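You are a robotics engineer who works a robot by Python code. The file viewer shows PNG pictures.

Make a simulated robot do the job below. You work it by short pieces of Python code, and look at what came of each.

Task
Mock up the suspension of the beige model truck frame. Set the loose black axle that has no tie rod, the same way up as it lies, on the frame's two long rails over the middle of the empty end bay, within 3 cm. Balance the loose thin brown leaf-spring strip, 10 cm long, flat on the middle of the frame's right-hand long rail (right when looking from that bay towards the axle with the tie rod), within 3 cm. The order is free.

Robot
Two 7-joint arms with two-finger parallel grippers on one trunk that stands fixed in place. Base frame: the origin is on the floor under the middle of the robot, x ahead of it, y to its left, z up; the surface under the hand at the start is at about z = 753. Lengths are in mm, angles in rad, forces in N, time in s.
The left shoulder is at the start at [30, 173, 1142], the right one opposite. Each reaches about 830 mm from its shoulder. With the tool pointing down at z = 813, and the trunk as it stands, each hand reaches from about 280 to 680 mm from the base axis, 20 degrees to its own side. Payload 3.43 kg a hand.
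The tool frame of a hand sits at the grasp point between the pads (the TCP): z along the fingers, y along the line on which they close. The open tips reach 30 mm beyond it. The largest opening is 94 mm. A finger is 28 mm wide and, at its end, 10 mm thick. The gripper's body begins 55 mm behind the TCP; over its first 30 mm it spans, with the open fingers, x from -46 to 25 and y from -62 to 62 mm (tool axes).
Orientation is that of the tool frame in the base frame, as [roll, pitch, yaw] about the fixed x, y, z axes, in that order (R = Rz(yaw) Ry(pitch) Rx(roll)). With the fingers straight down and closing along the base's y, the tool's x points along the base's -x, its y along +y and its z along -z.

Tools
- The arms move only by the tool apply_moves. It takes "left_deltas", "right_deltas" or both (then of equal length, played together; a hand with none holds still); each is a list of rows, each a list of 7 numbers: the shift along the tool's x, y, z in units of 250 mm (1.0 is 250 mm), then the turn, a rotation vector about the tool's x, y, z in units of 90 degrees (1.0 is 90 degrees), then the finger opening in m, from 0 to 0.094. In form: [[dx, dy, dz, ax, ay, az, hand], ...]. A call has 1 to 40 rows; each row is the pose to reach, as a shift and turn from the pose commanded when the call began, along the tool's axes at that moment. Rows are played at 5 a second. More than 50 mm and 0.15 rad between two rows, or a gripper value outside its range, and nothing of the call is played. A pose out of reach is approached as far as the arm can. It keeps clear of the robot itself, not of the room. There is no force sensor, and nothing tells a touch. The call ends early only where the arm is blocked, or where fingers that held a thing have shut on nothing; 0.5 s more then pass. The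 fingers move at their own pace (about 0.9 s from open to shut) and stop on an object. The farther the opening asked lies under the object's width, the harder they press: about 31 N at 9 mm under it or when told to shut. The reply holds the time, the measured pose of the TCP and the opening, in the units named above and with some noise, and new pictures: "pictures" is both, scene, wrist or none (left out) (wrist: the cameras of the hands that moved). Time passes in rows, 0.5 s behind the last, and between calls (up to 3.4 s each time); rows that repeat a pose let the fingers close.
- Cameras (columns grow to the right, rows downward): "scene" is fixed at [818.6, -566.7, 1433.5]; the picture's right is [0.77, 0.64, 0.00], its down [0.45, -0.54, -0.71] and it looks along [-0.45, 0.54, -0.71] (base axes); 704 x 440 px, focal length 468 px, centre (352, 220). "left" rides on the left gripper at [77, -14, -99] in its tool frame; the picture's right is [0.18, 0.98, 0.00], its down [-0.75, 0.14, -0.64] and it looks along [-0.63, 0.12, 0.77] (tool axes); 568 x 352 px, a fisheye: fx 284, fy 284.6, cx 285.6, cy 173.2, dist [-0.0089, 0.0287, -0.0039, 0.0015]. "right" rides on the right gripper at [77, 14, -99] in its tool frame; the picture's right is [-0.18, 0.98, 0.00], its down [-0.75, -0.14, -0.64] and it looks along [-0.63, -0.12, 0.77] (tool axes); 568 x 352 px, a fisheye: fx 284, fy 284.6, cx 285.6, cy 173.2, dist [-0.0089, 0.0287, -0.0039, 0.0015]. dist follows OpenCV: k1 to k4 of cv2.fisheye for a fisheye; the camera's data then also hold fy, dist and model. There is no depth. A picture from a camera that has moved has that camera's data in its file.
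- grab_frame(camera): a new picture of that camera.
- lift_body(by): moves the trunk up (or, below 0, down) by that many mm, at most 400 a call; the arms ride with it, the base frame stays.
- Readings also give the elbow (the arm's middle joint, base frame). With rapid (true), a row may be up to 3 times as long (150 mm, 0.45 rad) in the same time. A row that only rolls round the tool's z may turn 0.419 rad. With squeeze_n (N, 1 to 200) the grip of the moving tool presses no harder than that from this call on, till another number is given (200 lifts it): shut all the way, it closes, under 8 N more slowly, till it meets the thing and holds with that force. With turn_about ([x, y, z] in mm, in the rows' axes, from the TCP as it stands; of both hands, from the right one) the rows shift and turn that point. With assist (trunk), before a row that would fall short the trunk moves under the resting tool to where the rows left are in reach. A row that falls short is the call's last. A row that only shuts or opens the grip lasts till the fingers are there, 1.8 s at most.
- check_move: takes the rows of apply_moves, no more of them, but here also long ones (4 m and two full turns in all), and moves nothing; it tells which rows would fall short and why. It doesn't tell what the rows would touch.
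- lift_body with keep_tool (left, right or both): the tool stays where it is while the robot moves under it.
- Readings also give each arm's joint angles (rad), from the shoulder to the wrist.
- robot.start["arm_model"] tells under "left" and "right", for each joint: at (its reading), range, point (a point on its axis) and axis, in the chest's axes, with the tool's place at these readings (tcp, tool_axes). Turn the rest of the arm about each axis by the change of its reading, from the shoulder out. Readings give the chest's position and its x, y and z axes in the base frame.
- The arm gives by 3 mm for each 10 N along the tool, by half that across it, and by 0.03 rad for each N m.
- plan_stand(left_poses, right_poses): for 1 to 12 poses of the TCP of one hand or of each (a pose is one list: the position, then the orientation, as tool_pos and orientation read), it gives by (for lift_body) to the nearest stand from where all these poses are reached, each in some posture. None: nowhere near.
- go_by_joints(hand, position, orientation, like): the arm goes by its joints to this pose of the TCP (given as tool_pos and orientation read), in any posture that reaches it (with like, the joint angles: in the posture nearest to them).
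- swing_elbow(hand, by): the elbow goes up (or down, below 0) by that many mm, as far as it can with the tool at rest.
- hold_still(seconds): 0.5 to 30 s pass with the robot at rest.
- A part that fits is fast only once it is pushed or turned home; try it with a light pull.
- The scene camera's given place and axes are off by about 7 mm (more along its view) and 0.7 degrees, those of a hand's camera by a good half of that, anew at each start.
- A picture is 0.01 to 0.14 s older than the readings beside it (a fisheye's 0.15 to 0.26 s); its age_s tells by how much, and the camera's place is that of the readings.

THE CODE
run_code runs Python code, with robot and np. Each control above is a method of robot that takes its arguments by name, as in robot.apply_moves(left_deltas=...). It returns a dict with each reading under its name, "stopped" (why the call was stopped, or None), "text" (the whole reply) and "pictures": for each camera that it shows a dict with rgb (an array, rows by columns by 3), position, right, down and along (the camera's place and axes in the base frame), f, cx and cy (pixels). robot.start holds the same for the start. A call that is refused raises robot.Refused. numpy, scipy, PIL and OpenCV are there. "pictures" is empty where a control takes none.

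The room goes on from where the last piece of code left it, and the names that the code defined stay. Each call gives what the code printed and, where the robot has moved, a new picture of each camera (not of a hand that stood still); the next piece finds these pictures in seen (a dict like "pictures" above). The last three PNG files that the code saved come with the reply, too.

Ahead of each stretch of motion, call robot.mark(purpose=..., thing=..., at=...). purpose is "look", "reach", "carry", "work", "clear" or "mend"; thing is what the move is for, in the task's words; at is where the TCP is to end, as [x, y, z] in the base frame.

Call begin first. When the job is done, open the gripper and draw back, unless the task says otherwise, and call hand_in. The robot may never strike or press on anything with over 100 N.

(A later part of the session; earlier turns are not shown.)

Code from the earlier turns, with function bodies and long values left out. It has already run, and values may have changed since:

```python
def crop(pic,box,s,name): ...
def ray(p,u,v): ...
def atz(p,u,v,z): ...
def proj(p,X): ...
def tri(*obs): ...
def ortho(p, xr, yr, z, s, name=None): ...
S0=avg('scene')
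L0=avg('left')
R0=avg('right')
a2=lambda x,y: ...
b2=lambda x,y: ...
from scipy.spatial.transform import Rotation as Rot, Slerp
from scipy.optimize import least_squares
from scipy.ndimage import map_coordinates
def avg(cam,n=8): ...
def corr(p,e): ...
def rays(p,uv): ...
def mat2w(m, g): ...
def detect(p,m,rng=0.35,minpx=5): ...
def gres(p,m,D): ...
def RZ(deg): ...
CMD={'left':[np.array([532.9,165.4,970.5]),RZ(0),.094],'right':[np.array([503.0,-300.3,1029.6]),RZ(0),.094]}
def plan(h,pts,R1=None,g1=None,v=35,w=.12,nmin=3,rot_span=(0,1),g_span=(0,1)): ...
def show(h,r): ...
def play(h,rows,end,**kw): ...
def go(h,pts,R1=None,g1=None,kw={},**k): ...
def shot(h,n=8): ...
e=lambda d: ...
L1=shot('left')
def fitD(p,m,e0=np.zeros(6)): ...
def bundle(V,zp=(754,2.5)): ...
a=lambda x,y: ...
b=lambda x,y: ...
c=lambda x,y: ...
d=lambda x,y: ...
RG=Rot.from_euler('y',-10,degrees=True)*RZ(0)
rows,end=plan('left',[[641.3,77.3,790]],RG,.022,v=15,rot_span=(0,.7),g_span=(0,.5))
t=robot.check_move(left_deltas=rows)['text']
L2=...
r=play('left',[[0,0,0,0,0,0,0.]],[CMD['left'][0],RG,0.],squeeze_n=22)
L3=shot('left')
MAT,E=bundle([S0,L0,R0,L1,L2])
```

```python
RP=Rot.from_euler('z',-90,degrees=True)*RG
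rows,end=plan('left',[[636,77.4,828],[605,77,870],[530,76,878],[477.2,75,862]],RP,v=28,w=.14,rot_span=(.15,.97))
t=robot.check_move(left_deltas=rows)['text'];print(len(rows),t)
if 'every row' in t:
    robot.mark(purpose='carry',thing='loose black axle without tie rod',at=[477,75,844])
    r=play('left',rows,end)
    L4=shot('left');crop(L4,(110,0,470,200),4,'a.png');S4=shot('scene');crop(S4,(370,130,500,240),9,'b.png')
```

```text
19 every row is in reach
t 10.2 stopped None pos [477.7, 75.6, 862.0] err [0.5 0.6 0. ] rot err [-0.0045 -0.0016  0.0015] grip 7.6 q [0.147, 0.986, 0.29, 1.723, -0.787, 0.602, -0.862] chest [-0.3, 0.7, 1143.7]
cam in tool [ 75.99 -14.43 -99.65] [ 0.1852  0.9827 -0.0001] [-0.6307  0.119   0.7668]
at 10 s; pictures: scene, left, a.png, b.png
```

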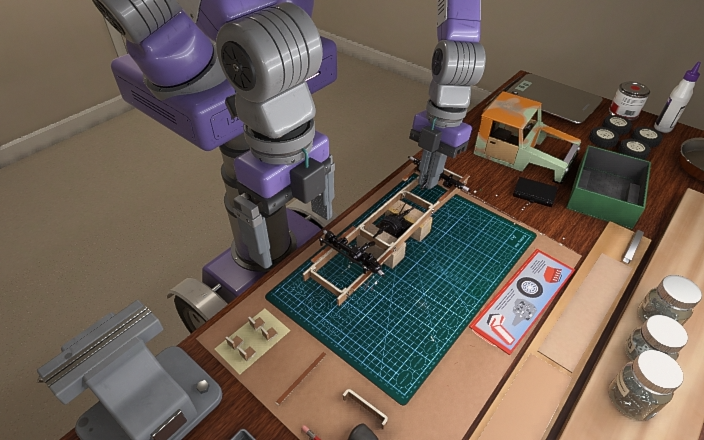

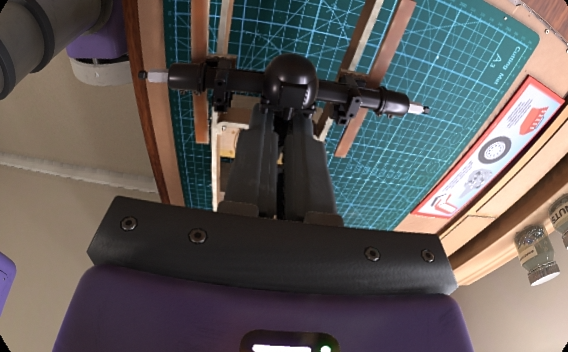

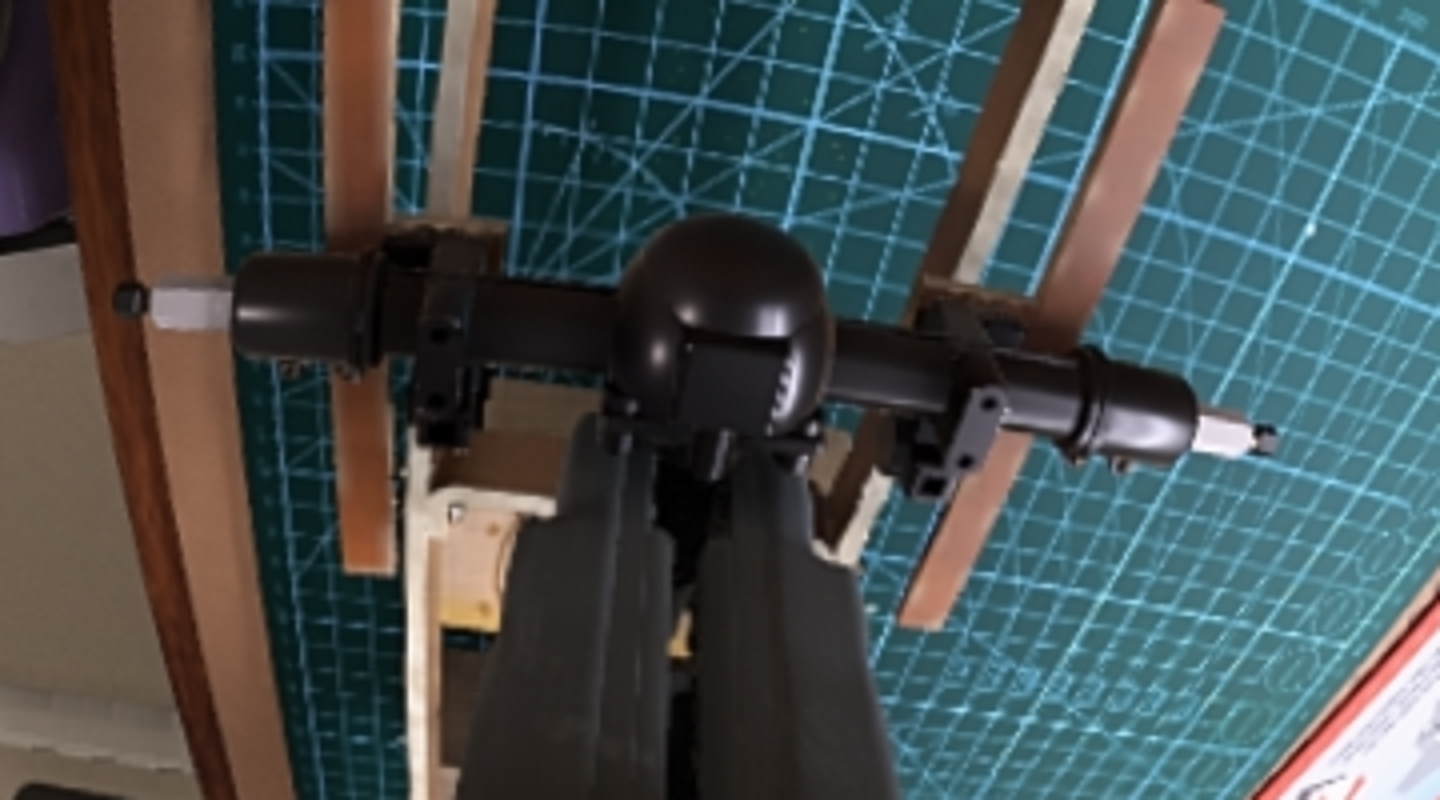

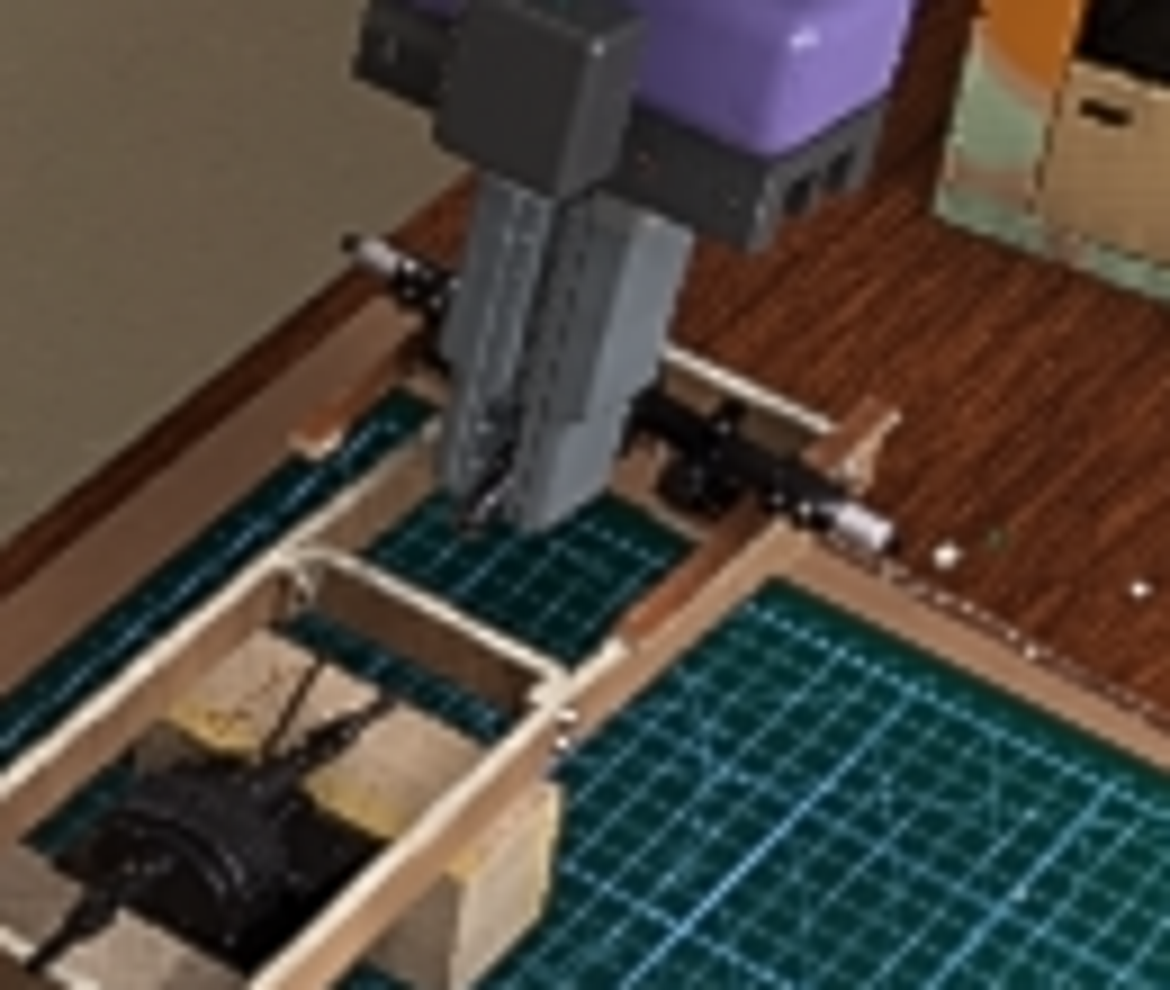

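```python
fitD(L4,MAT,E[1]);MAT,E=bundle([S0,L0,R0,L1,L2,L4])
def px(p,ox,oy,s): return lambda x,y:(p,ox+(x+.5)/s-.5,oy+(y+.5)/s-.5)
a=px(S0['c'],290,150,5);b=px(R0['c'],320,0,5);c=px(L0['c'],0,0,5);d=px(L1['c'],130,0,5);d2=px(L2['c'],110,0,4);d4=px(L4['c'],110,0,4);s4=px(S0['c'],370,130,9)
AX=dict(
 e1=tri(a(893,523),b(875,460),c(765,484),d(315,251),d2(204,280)),
 e2=tri(a(1057,338),b(1134,447),c(1256,541),d(1289,421),d2(1230,452)),
 h1a=tri(d(541,263),d2(436,316)),h1b=tri(d(535,330),d2(432,382)),
 h2a=tri(d(1041,352),d2(983,407)),h2b=tri(d(1022,413),d2(958,467)),
 s1n=tri(a(1038,584),b(868,579),d(443,582),d2(378,554)),
 s2n=tri(a(1146,453),b(1038,563),c(1156,686)),
 s2f=tri(a(910,335),b(1098,301),c(1198,318),d2(1207,7)),
 l1=tri(d(527,381),d2(438,414)),l2=tri(d(1000,457),d2(929,491)))
for k,v in AX.items():print(k,v)
C0=np.array([613.5,77.8,753.2])
def axpose(obs,x0):
    def f(x):
        R_=Rot.from_rotvec(x[3:])*Rot.from_euler('z',-90,degrees=True)
        return np.concatenate([proj(p,x[:3]+R_.apply(AX[k][0]-C0))[0]-[u,v] for k,(p,u,v) in obs])
    s=least_squares(f,x0,loss='soft_l1',f_scale=.5,x_scale=[1,1,1,.01,.01,.01]);print(s.fun.round(1));print('axle base centre',s.x[:3].round(1),'rot deg',np.degrees(s.x[3:]).round(2));return s.x
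X4=axpose([('e1',d4(192,304)),('e2',d4(1223,433)),('h1a',d4(440,333)),('h1b',d4(437,400)),('h2a',d4(989,403)),('h2b',d4(965,461)),('s1n',d4(369,574)),('s2n',d4(920,628)),('s2f',d4(1192,1)),('l1',d4(437,433)),('l2',d4(931,487)),('e1',s4(378,257)),('e2',s4(862,526)),('s1n',s4(305,445)),('s2n',s4(624,632))],[477,100,825,0,0,0])
# rails
def railfit(obsA,obsB,x0):
    # line: x=a+b*(y-100), z=c+d*(y-100)
    def f(x):
        P0=np.array([x[0],100,x[2]]);u=np.array([x[1],1,x[3]]);out=[]
        for p,uu,vv in obsA+obsB:
            o,dd=ray(p,uu,vv);n=np.cross(dd,u);out.append((P0-o)@n/np.linalg.norm(n))
        return out
    s=least_squares(f,[x0,0,806,0]);print(s.x.round(3),np.std(s.fun).round(2));return s.x
def ridge(p,x0,ys,z=805.5,half=5):
    g=p['rgb'].astype(float);g=np.minimum(g[...,0],g[...,1]);out=[]
    xs=np.linspace(x0-half,x0+half,101)
    for y in ys:
        X,Y=np.meshgrid(xs,np.linspace(y-4,y+4,17));uv=proj(p,np.c_[X.ravel(),Y.ravel(),np.full(X.size,z)])
        pr=map_coordinates(g,[uv[:,1],uv[:,0]],order=1).reshape(X.shape).mean(0)
        w=np.clip(pr-.8*pr.max(),0,None);xc=(w*xs).sum()/w.sum();out.append((p,*proj(p,[xc,y,z])[0]))
    return out
railfit(ridge(S0['c'],514,range(60,135,10)),ridge(L0['c'],514,range(60,135,10))+[d4(1078,0),d4(1025,140),d4(967,278),d4(875,490),d4(850,550)],514)
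railfit(ridge(S0['c'],441,range(60,135,10)),[d4(463,0),d4(452,120),d4(443,212),d4(420,480)],441)
```

```text
left 480 0.092 [ 5.9463  0.3662 -2.7516  0.0003  0.0023  0.0055]
mat [595.1795  -0.5367 754.2672   0.0016  10.       9.9952] [0.343 0.274 0.751 0.001 0.013 0.012]
[[ 3.297   3.6825 18.8977  0.0065 -0.003  -0.0086]
 [ 4.1865  1.2516 -2.9239  0.0003  0.0014  0.0034]
 [-2.1121 -2.0668  2.5696  0.0047  0.0045 -0.0025]]
[[1.4305 1.2377 1.318  0.0015 0.0018 0.0016]
 [0.2524 0.4891 0.5837 0.0008 0.0012 0.0012]
 [0.41   0.5983 0.818  0.0021 0.0018 0.0015]]
[13.8177487  29.22848208]
[[ 0.033   0.0368  0.084   0.0001 -0.0001 -0.0002]
 [ 0.1309  0.1298  0.4408 -0.0001  0.0002  0.0008]
 [-0.2771  0.0859 -0.0561  0.0001 -0.0001 -0.0002]
 [ 0.0532 -0.1148 -0.1316  0.     -0.0001 -0.0002]
 [-0.2348 -0.4027 -0.5249  0.0006 -0.0009 -0.0013]
 [ 0.5067 -0.0315 -0.3271 -0.      0.0012  0.0008]]
e1 (array([612.2,  17.6, 768.3]), [0.4, 0.4, 0.3, 0.2, 0.1])
e2 (array([611.7, 143.3, 769.2]), [0.9, 0.2, 0.5, 0.1, 0.7])
h1a (array([607.7,  47.5, 777.8]), [0.1, 0.1])
h1b (array([615.8,  47.7, 778.4]), [0.1, 0.1])
h2a (array([608.2, 106.7, 776.7]), [0.0, 0.0])
h2b (array([615.9, 106.2, 778.1]), [0.0, 0.0])
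s1n (array([664. ,  35.6, 757. ]), [0.2, 0.3, 0.4, 0.1])
s2n (array([664.5, 121. , 757.6]), [0.3, 0.4, 0.2])
s2f (array([562.3, 121.5, 755.8]), [0.5, 0.4, 0.1, 0.4])
l1 (array([625. ,  46.9, 771.9]), [0.2, 0.2])
l2 (array([624.4, 106.3, 772.3]), [0.1, 0.1])
[-0.1  0.3 -1.   1.6  0.2  0.   0.5  0.1 -0.2 -0.1 -0.2  0.4 -0.1 -0.4  0.1  0.2 -0.3 -0.3 -0.1 -0.5  0.3 -0.4  0.9 -0.3  1.1 -0.7  0.3 -0.4  1.4  0.2]
axle base centre [478.1 100.5 825.6] rot deg [-0.12  4.21 -0.02]
[513.489   0.038 808.949  -0.   ] 0.11
[441.111   0.031 809.783  -0.002] 0.13
at 10 s; pictures: none, as the robot has not moved
```

```python
dR=Rot.from_euler('z',-1.8,degrees=True)*Rot.from_rotvec(X4[3:]).inv()
tgt=np.array([477.3,100.5,X4[2]-16.5])+dR.apply(L4['tp']-X4[:3])
tgt=CMD['left'][0]+tgt-L4['tp'];print(tgt)
robot.mark(purpose='carry',thing='loose black axle without tie rod',at=[float(x) for x in tgt.round()])
r=go('left',[tgt],dR*CMD['left'][1],v=6,rot_span=(0,.7))
L5=shot('left');crop(L5,(110,0,470,200),4,'a.png');S5=shot('scene');crop(S5,(370,130,500,240),9,'b.png')
```

```text
[472.96015777  75.00137756 845.32214532]
t 11.3 stopped None pos [472.4, 75.4, 846.9] err [-0.6  0.4  1.6] rot err [-0.     -0.0011 -0.0017] grip 7.6 q [0.106, 0.99, 0.215, 1.785, -0.88, 0.464, -0.805] chest [-0.3, 0.8, 1143.7]
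cam in tool [ 76.59 -10.51 -98.73] [0.183  0.9831 0.0005] [-0.6315  0.117   0.7665]
at 11 s; pictures: scene, left, a.png, b.png
```

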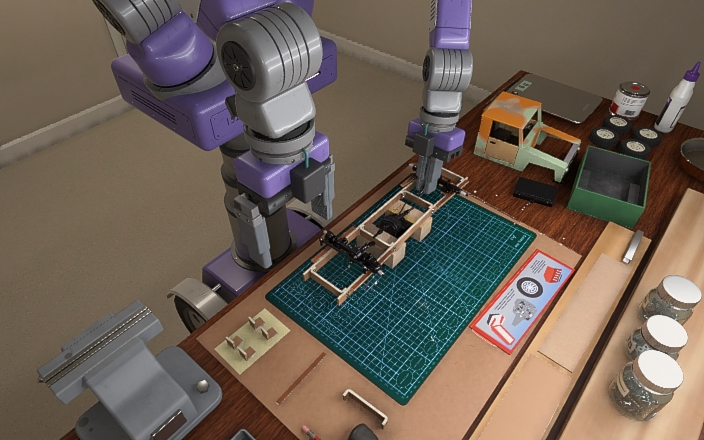

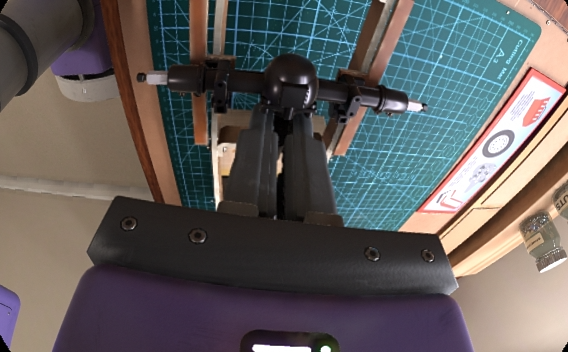

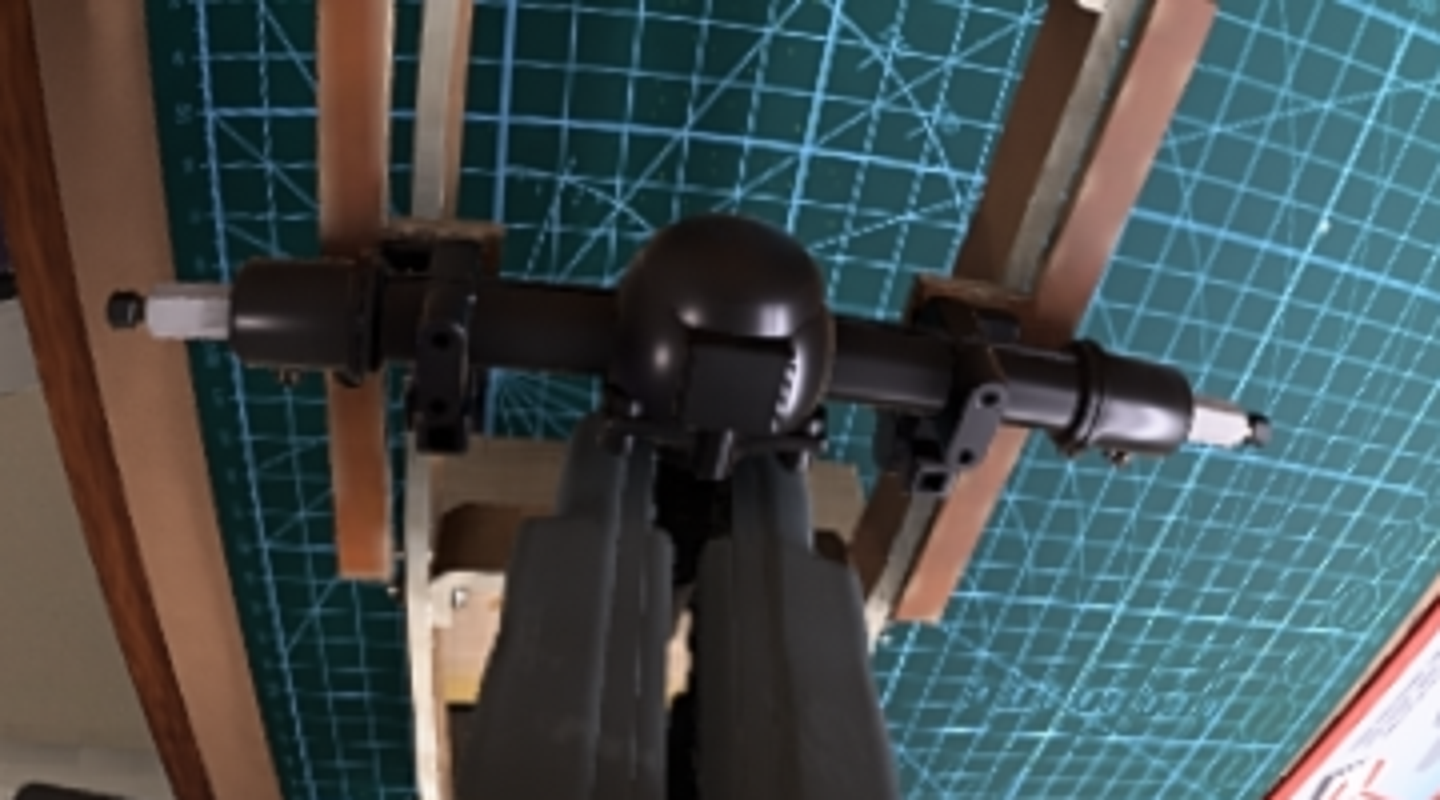

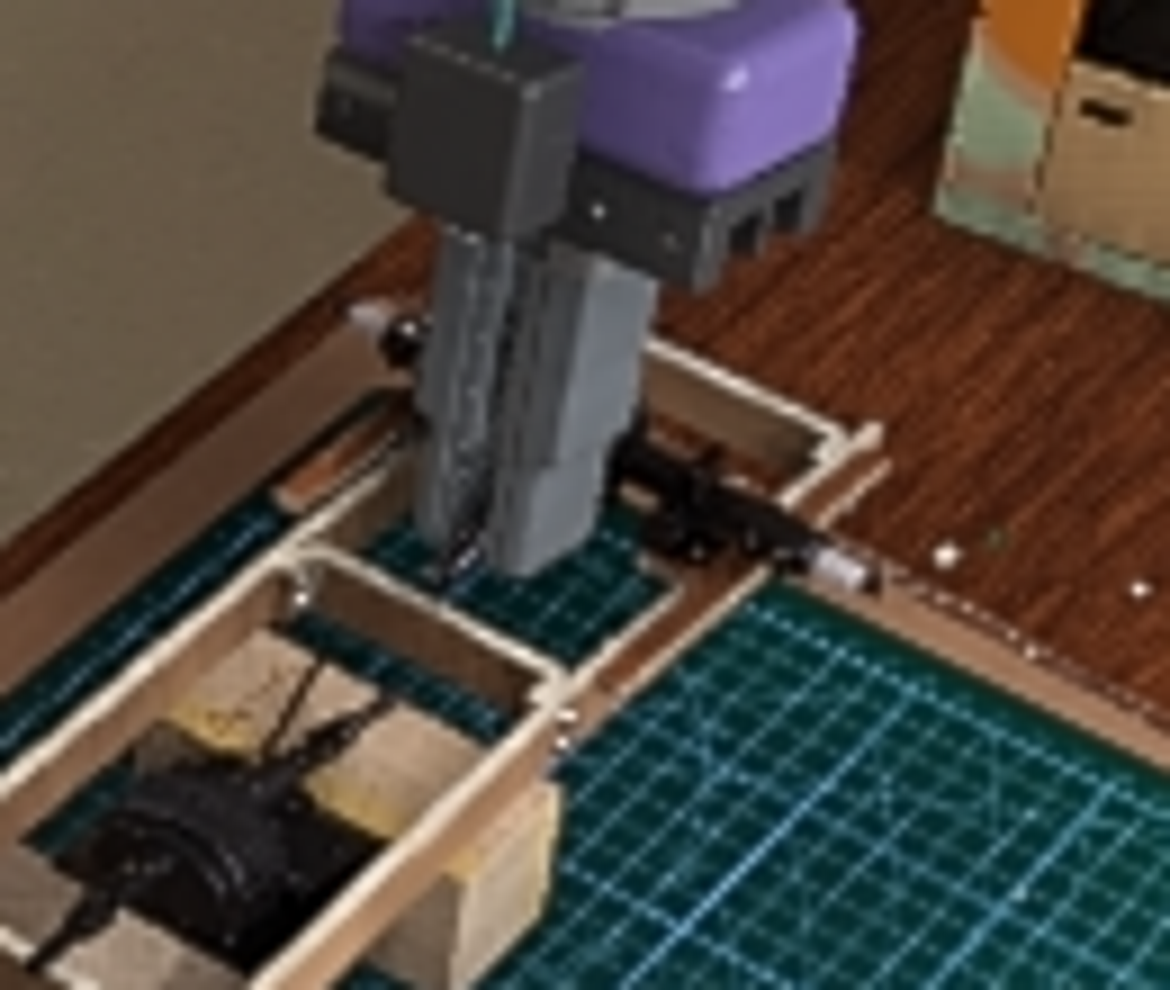

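```python
def locate(p,ci):
    e_=fitD(p,MAT,E[ci]);p['c']=corr({k:v for k,v in p.items() if k!='c'},e_);print('E',E[ci].round(4))
locate(L5,1);print(L5['position'],L5['sd'],seen['left']['position'])
d5=px(L5['c'],110,0,4)
X5=axpose([('e1',d5(188,311)),('e2',d5(1219,423)),('h1a',d5(441,340)),('h1b',d5(438,406)),('h2a',d5(990,399)),('h2b',d5(966,457)),('s1n',d5(365,577)),('s2n',d5(917,620)),('l1',d5(437,438)),('l2',d5(931,481)),('e1',s4(366,316)),('e2',s4(840,570)),('s1n',s4(285,503))],[477,100,810,0,0,0])
print(atz(*d5(430,212),809.5),atz(*d5(1017,285),809))
```

```text
left 519 0.102 [ 0.8171  0.5948 -3.3604 -0.0006  0.0024  0.0027]
E [ 4.1865  1.2516 -2.9239  0.0003  0.0014  0.0034]
[458.7 168.3 930. ] [0. 0. 0.] [458.7 168.3 930. ]
[-0.3  1.  -1.1  1.4  0.1 -0.2  0.5  0.1 -0.5 -0.3 -0.3  0.1  0.4 -0.1  0.3  0.1 -0.1 -0.5  0.2 -0.2  0.6 -0.6  0.4 -0.5  0.4 -0.9]
axle base centre [475.6 100.6 809.6] rot deg [ 0.59  1.72 -1.83]
[441.34128417 108.5766921  809.5       ] [514.4327431  107.51318581 809.        ]
at 11 s; pictures: none, as the robot has not moved
```

```python
tgt=CMD['left'][0]+[1.3,0,-1.1]
rows,end=plan('left',[tgt],nmin=2)
r=play('left',rows,end)
robot.mark(purpose='clear',thing='loose black axle without tie rod',at=[470,190,1010])
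r=play('left',[[0,0,0,0,0,0,.028]],[CMD['left'][0],CMD['left'][1],.028])
L6=shot('left');crop(L6,(110,0,470,200),4,'a.png');S6=shot('scene');crop(S6,(370,130,500,240),9,'b.png')
for yaw in (90,-90):
    for q in ([540,-348,783],[438,-36,842]):
        print(yaw,q,robot.plan_stand(right_poses=[q+e(yaw)])['text'])
```

```text
t 11.9 stopped None pos [474.5, 75.8, 845.4] err [0.2 0.8 1.2] rot err [-0.     -0.0011 -0.0017] grip 7.6 q [0.108, 0.991, 0.215, 1.782, -0.88, 0.466, -0.806] chest [-0.3, 0.7, 1143.7]
t 12.6 stopped None pos [474.2, 76.0, 845.5] err [-0.1  1.   1.3] rot err [-0.     -0.0011 -0.0017] grip 27.7 q [0.106, 0.995, 0.213, 1.778, -0.88, 0.466, -0.806] chest [-0.3, 0.7, 1143.7]
cam in tool [ 75.28 -12.02 -97.8 ] [ 0.1828  0.9831 -0.0002] [-0.6315  0.1177  0.7663]
90 [540, -348, 783] by: -100.0
90 [438, -36, 842] by: 0.0
-90 [540, -348, 783] by: -100.0
-90 [438, -36, 842] by: 0.0
at 13 s; pictures: scene, left, a.png, b.png
```

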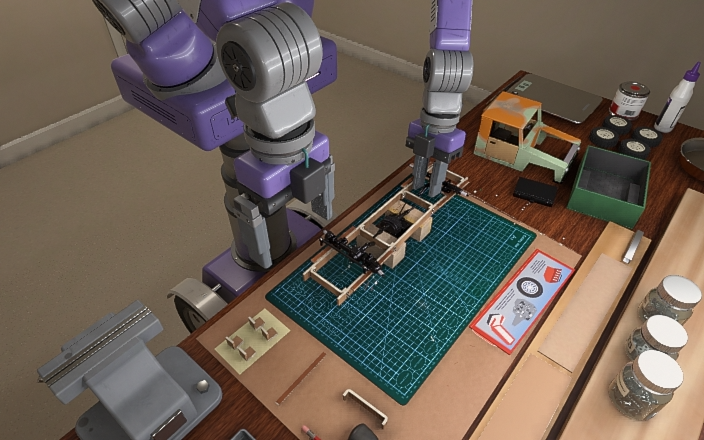

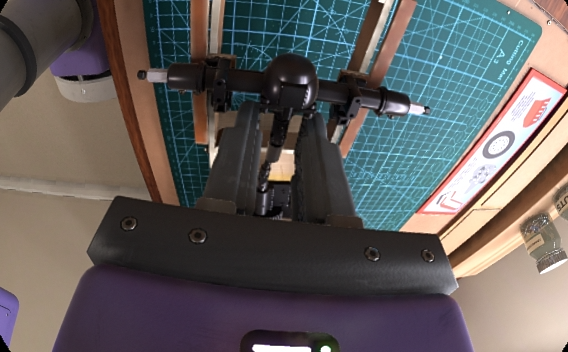

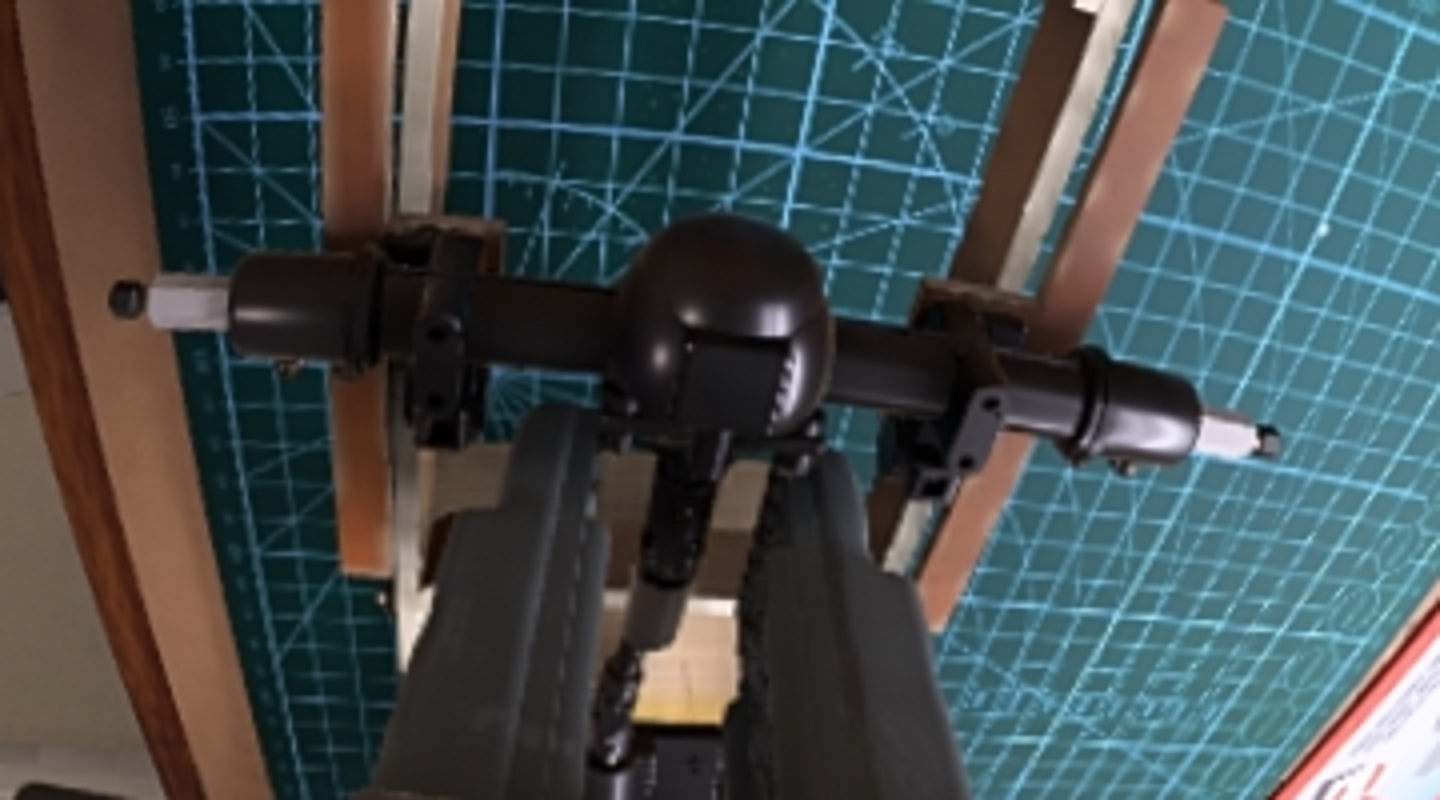

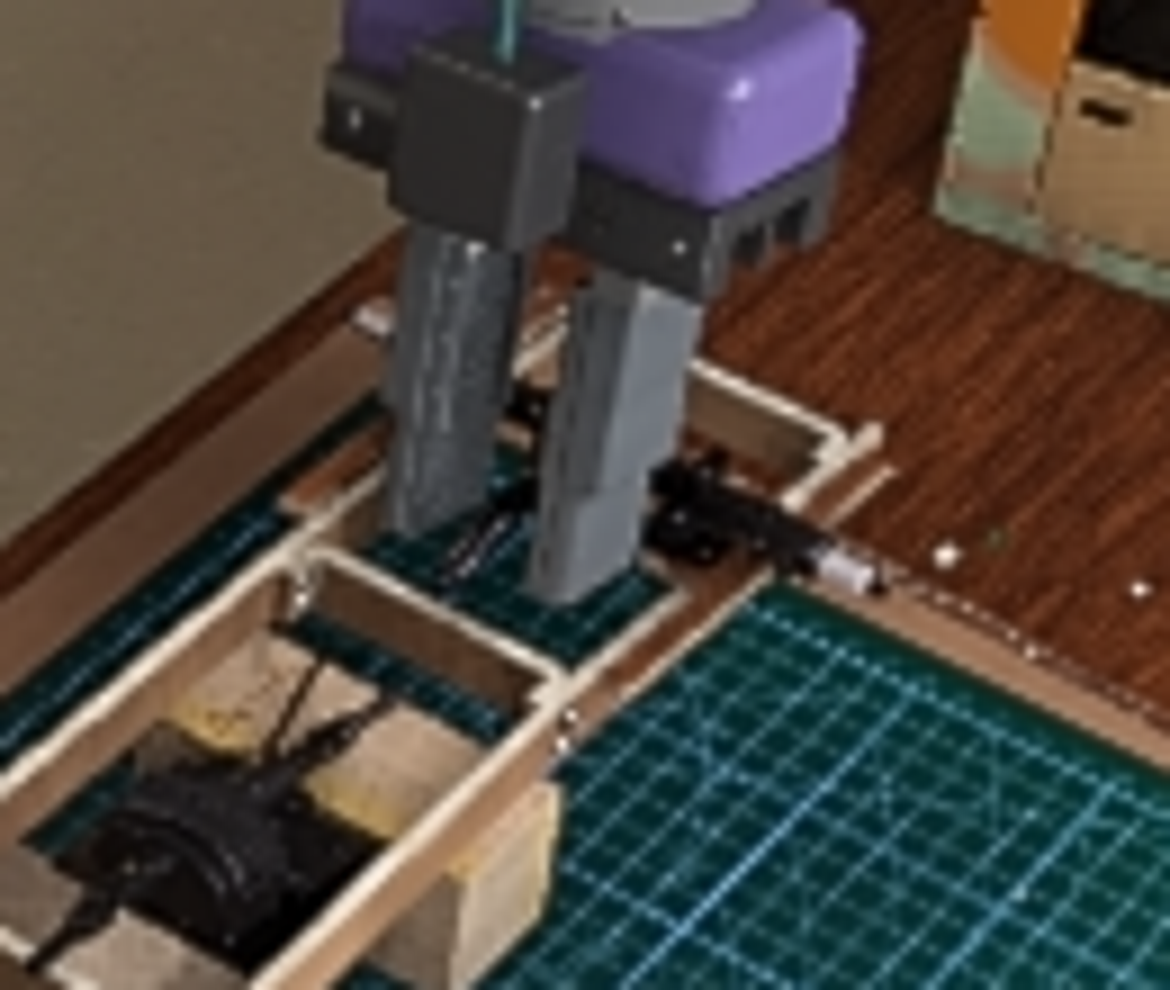

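```python
RK=Rot.from_euler('z',-90,degrees=True)*Rot.from_euler('y',-18,degrees=True)*RZ(0)
rows,end=plan('left',[[472,78,885],[460,118,925],[445,180,945]],RK,.094,v=30,rot_span=(.3,1),g_span=(.35,1))
t=robot.check_move(left_deltas=rows)['text'];print(len(rows),t)
if 'every row' in t:
    robot.mark(purpose='clear',thing='loose black axle without tie rod',at=[445,180,945])
    r=play('left',rows,end);print(r['right_tool_pos'],r['right_orientation'])
    L7=shot('left');crop(L7,(160,0,400,210),5,'a.png');S7=shot('scene');crop(S7,(290,140,500,310),6,'b.png')
a2=px(S0['c'],200,290,5);b2=px(R0['c'],190,0,7)
print(tri(a2(622,315),b2(730,430)),tri(a2(388,565),b2(220,540)),tri(a2(452,203),b2(632,76)),tri(a2(200,422),b2(82,190)))
rows,end=plan('right',[[540,-348,830],[540,-348,780]],RZ(90),.024,w=.145,rot_span=(0,.8));print(len(rows),robot.check_move(right_deltas=rows)['text'])
ortho(R0['c'],(510,570),(-420,-270),753,8,'c.png');None
```

```text
9 every row is in reach
t 14.8 stopped None pos [444.4, 180.2, 946.5] err [-0.6  0.2  1.5] rot err [ 0.0032 -0.0034 -0.0037] grip 93.7 q [0.56, 0.682, 0.518, 1.897, -0.569, 0.703, -1.267] chest [-0.4, 0.8, 1143.7]
[502.7, -300.2, 1029.7] [-3.141, 0.001, 3.141]
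cam in tool [ 77.16 -13.04 -99.01] [0.1839 0.983  0.0004] [-0.6307  0.1177  0.7671]
(array([ 540.2, -296.2,  753.8]), [0.2, 0.2]) (array([ 542.5, -398.9,  753.1]), [0.1, 0.1]) (array([ 469.3, -301.6,  751.3]), [0.1, 0.1]) (array([ 466.6, -405.2,  752.9]), [0.2, 0.2])
19 every row is in reach
at 15 s; pictures: scene, left, a.png, b.png, c.png
```

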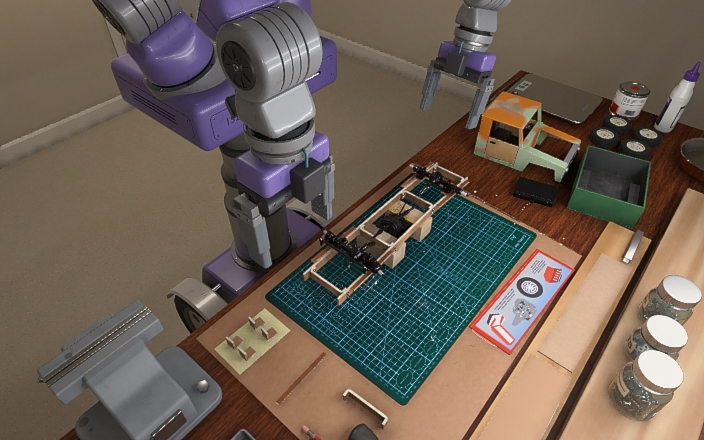

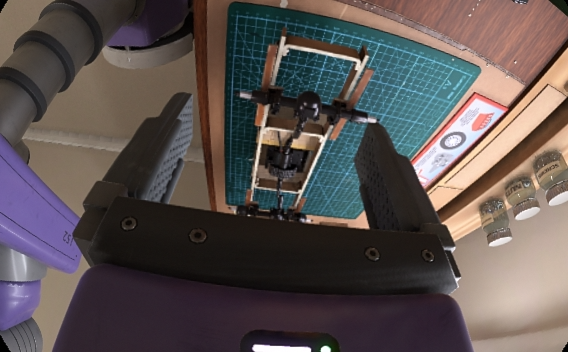

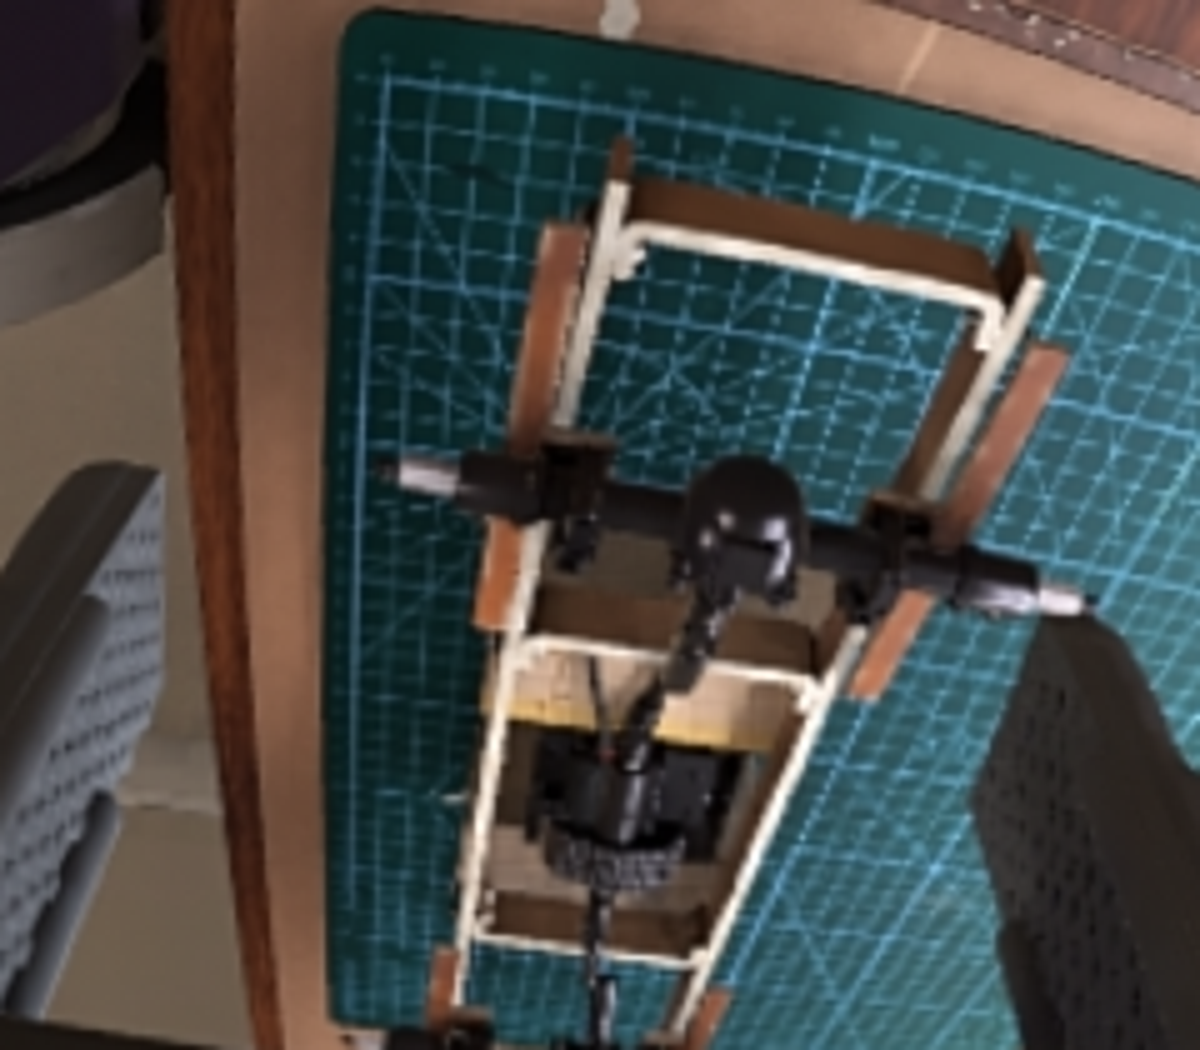

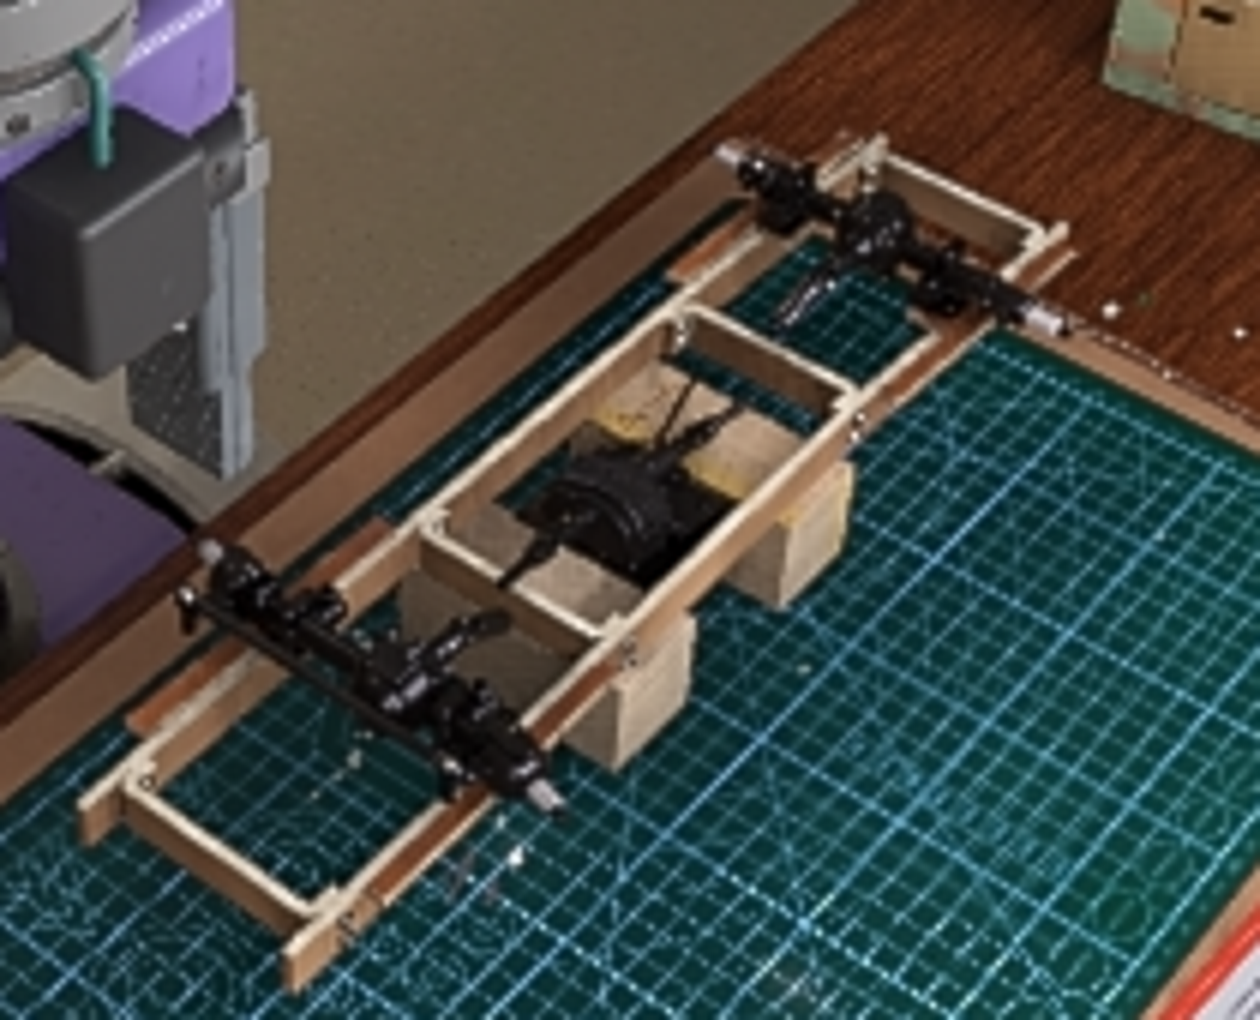

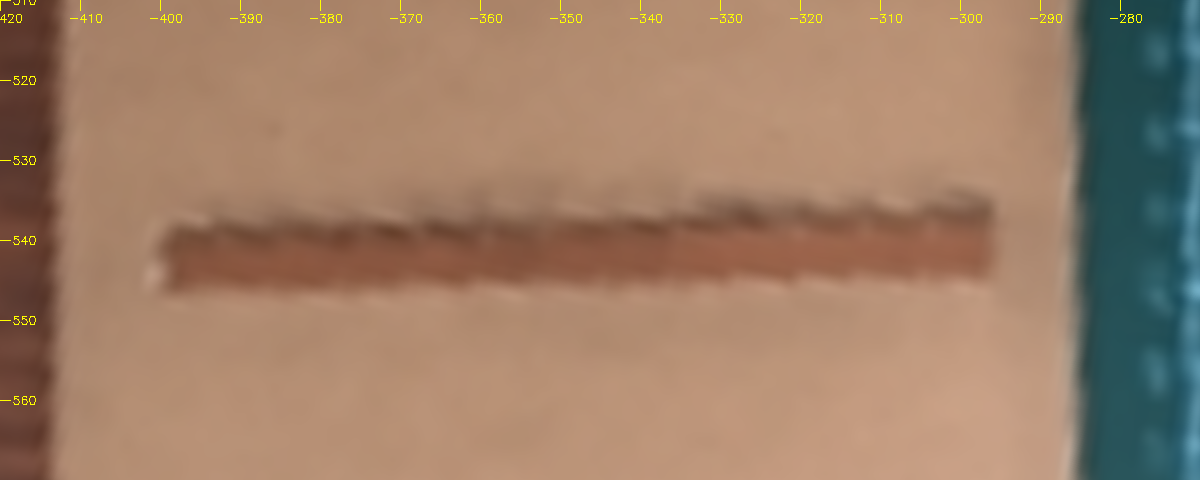

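```python
for uv in ((147,299),(163,325),(196,410),(222,400)):
    print(uv,[atz(S0['c'],*uv,z).round() for z in (770,820,860,900)])
print(tri((S0['c'],196,408),(R0['c'],134,60)))
crop(S0,(20,280,240,440),5,'a.png');crop(S0,(435,10,545,145),7,'b.png');crop(R0,(30,0,200,100),6,'c.png')
print(proj(S0['c'],L0['c']['position']))
```

```text
(147, 299) [array([ 253., -422.,  770.]), array([ 297., -432.,  820.]), array([ 331., -441.,  860.]), array([ 366., -449.,  900.])]
(163, 325) [array([ 317., -434.,  770.]), array([ 356., -443.,  820.]), array([ 386., -451.,  860.]), array([ 417., -458.,  900.])]
(196, 410) [array([ 471., -483.,  770.]), array([ 498., -489.,  820.]), array([ 519., -493.,  860.]), array([ 540., -498.,  900.])]
(222, 400) [array([ 487., -451.,  770.]), array([ 512., -459.,  820.]), array([ 533., -465.,  860.]), array([ 553., -472.,  900.])]
(array([ 478.5, -487.7,  796.4]), [5.0, 5.0])
[[460.11490265  43.45083945]]
at 15 s; pictures: a.png, b.png, c.png
```

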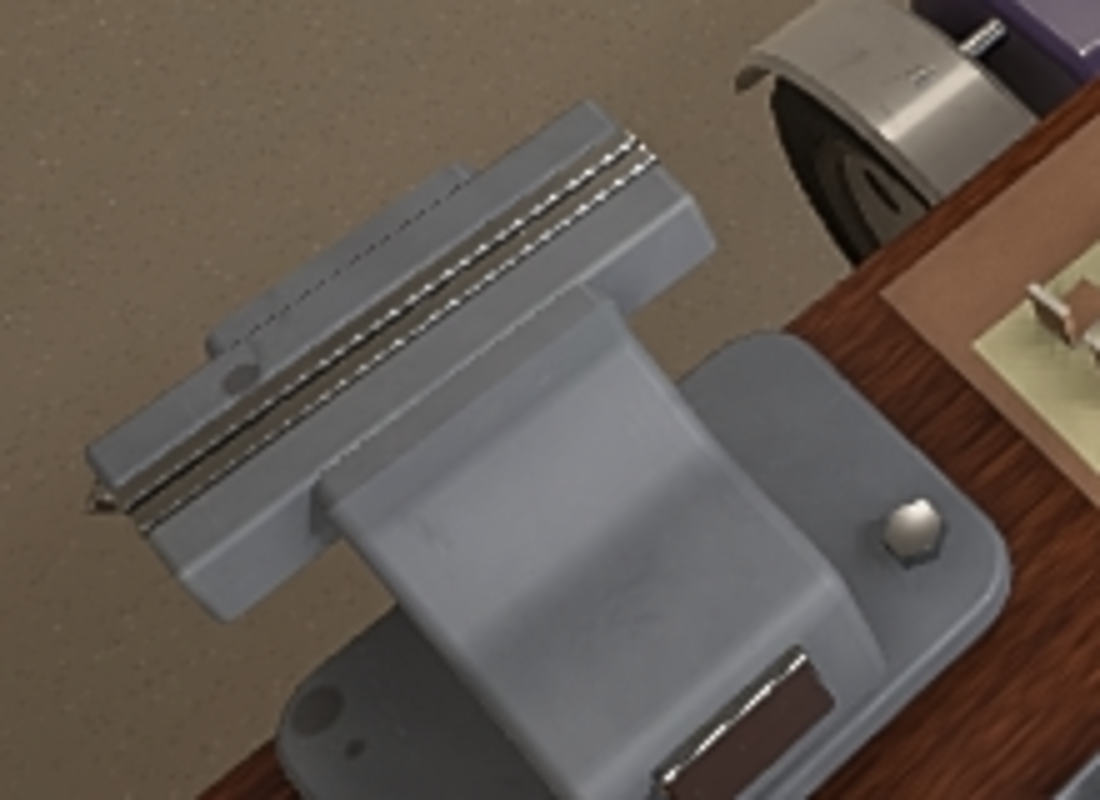

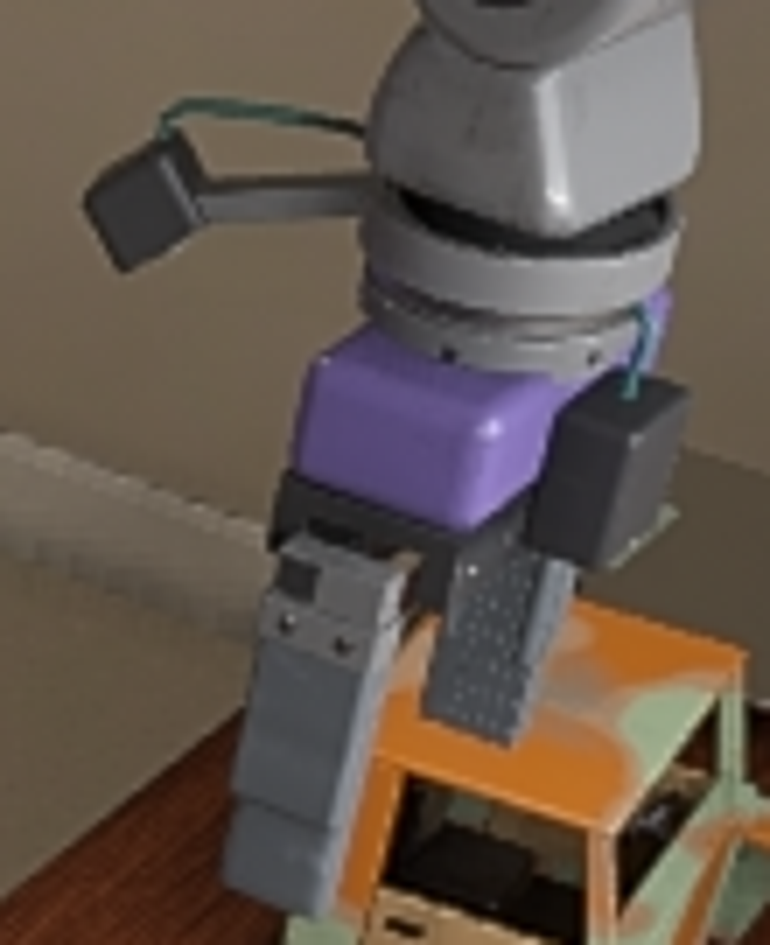

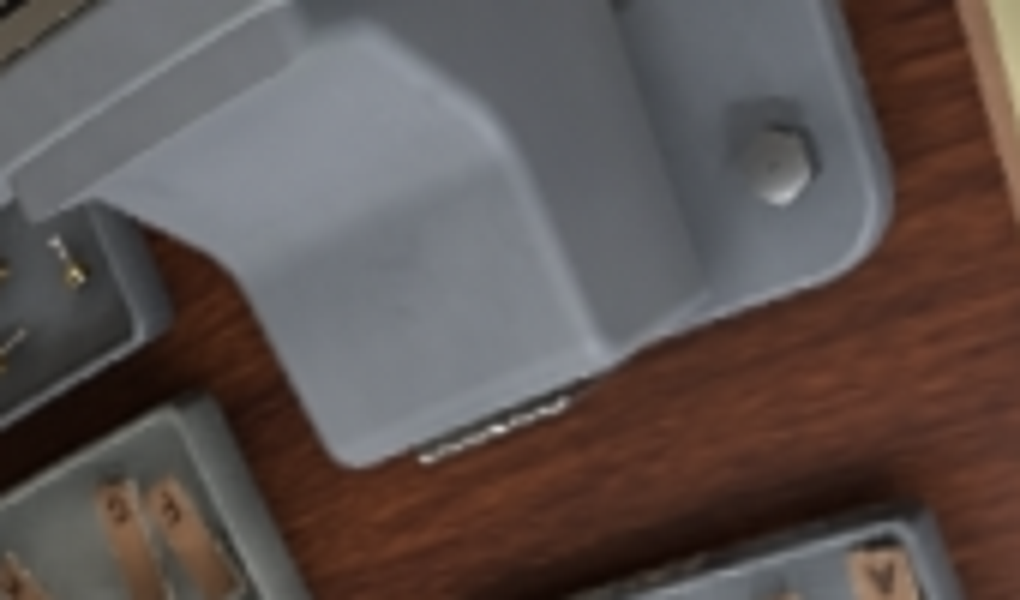

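```python
robot.mark(purpose='reach',thing='loose thin brown leaf-spring strip',at=[541,-348,782])
r=go('right',[[536,-341,880],[541.4,-347.5,808]],RZ(91.3),.022,w=.145,rot_span=(0,.92),g_span=(.1,.85))
R1=shot('right');crop(R1,(160,0,420,200),5,'a.png');S8=shot('scene');crop(S8,(240,300,370,420),8,'b.png')
```

```text
t 18.6 stopped None pos [541.1, -347.5, 808.2] err [-0.3  0.   0.2] rot err [ 0.002  -0.0005  0.0011] grip 21.6 q [0.478, 1.127, 0.171, 1.175, -0.674, 0.817, -1.546] chest [-0.3, 0.7, 1143.7]
cam in tool [ 76.98  14.38 -99.46] [-0.1837  0.983  -0.0009] [-0.6313 -0.1173  0.7666]
at 19 s; pictures: scene, right, a.png, b.png
```

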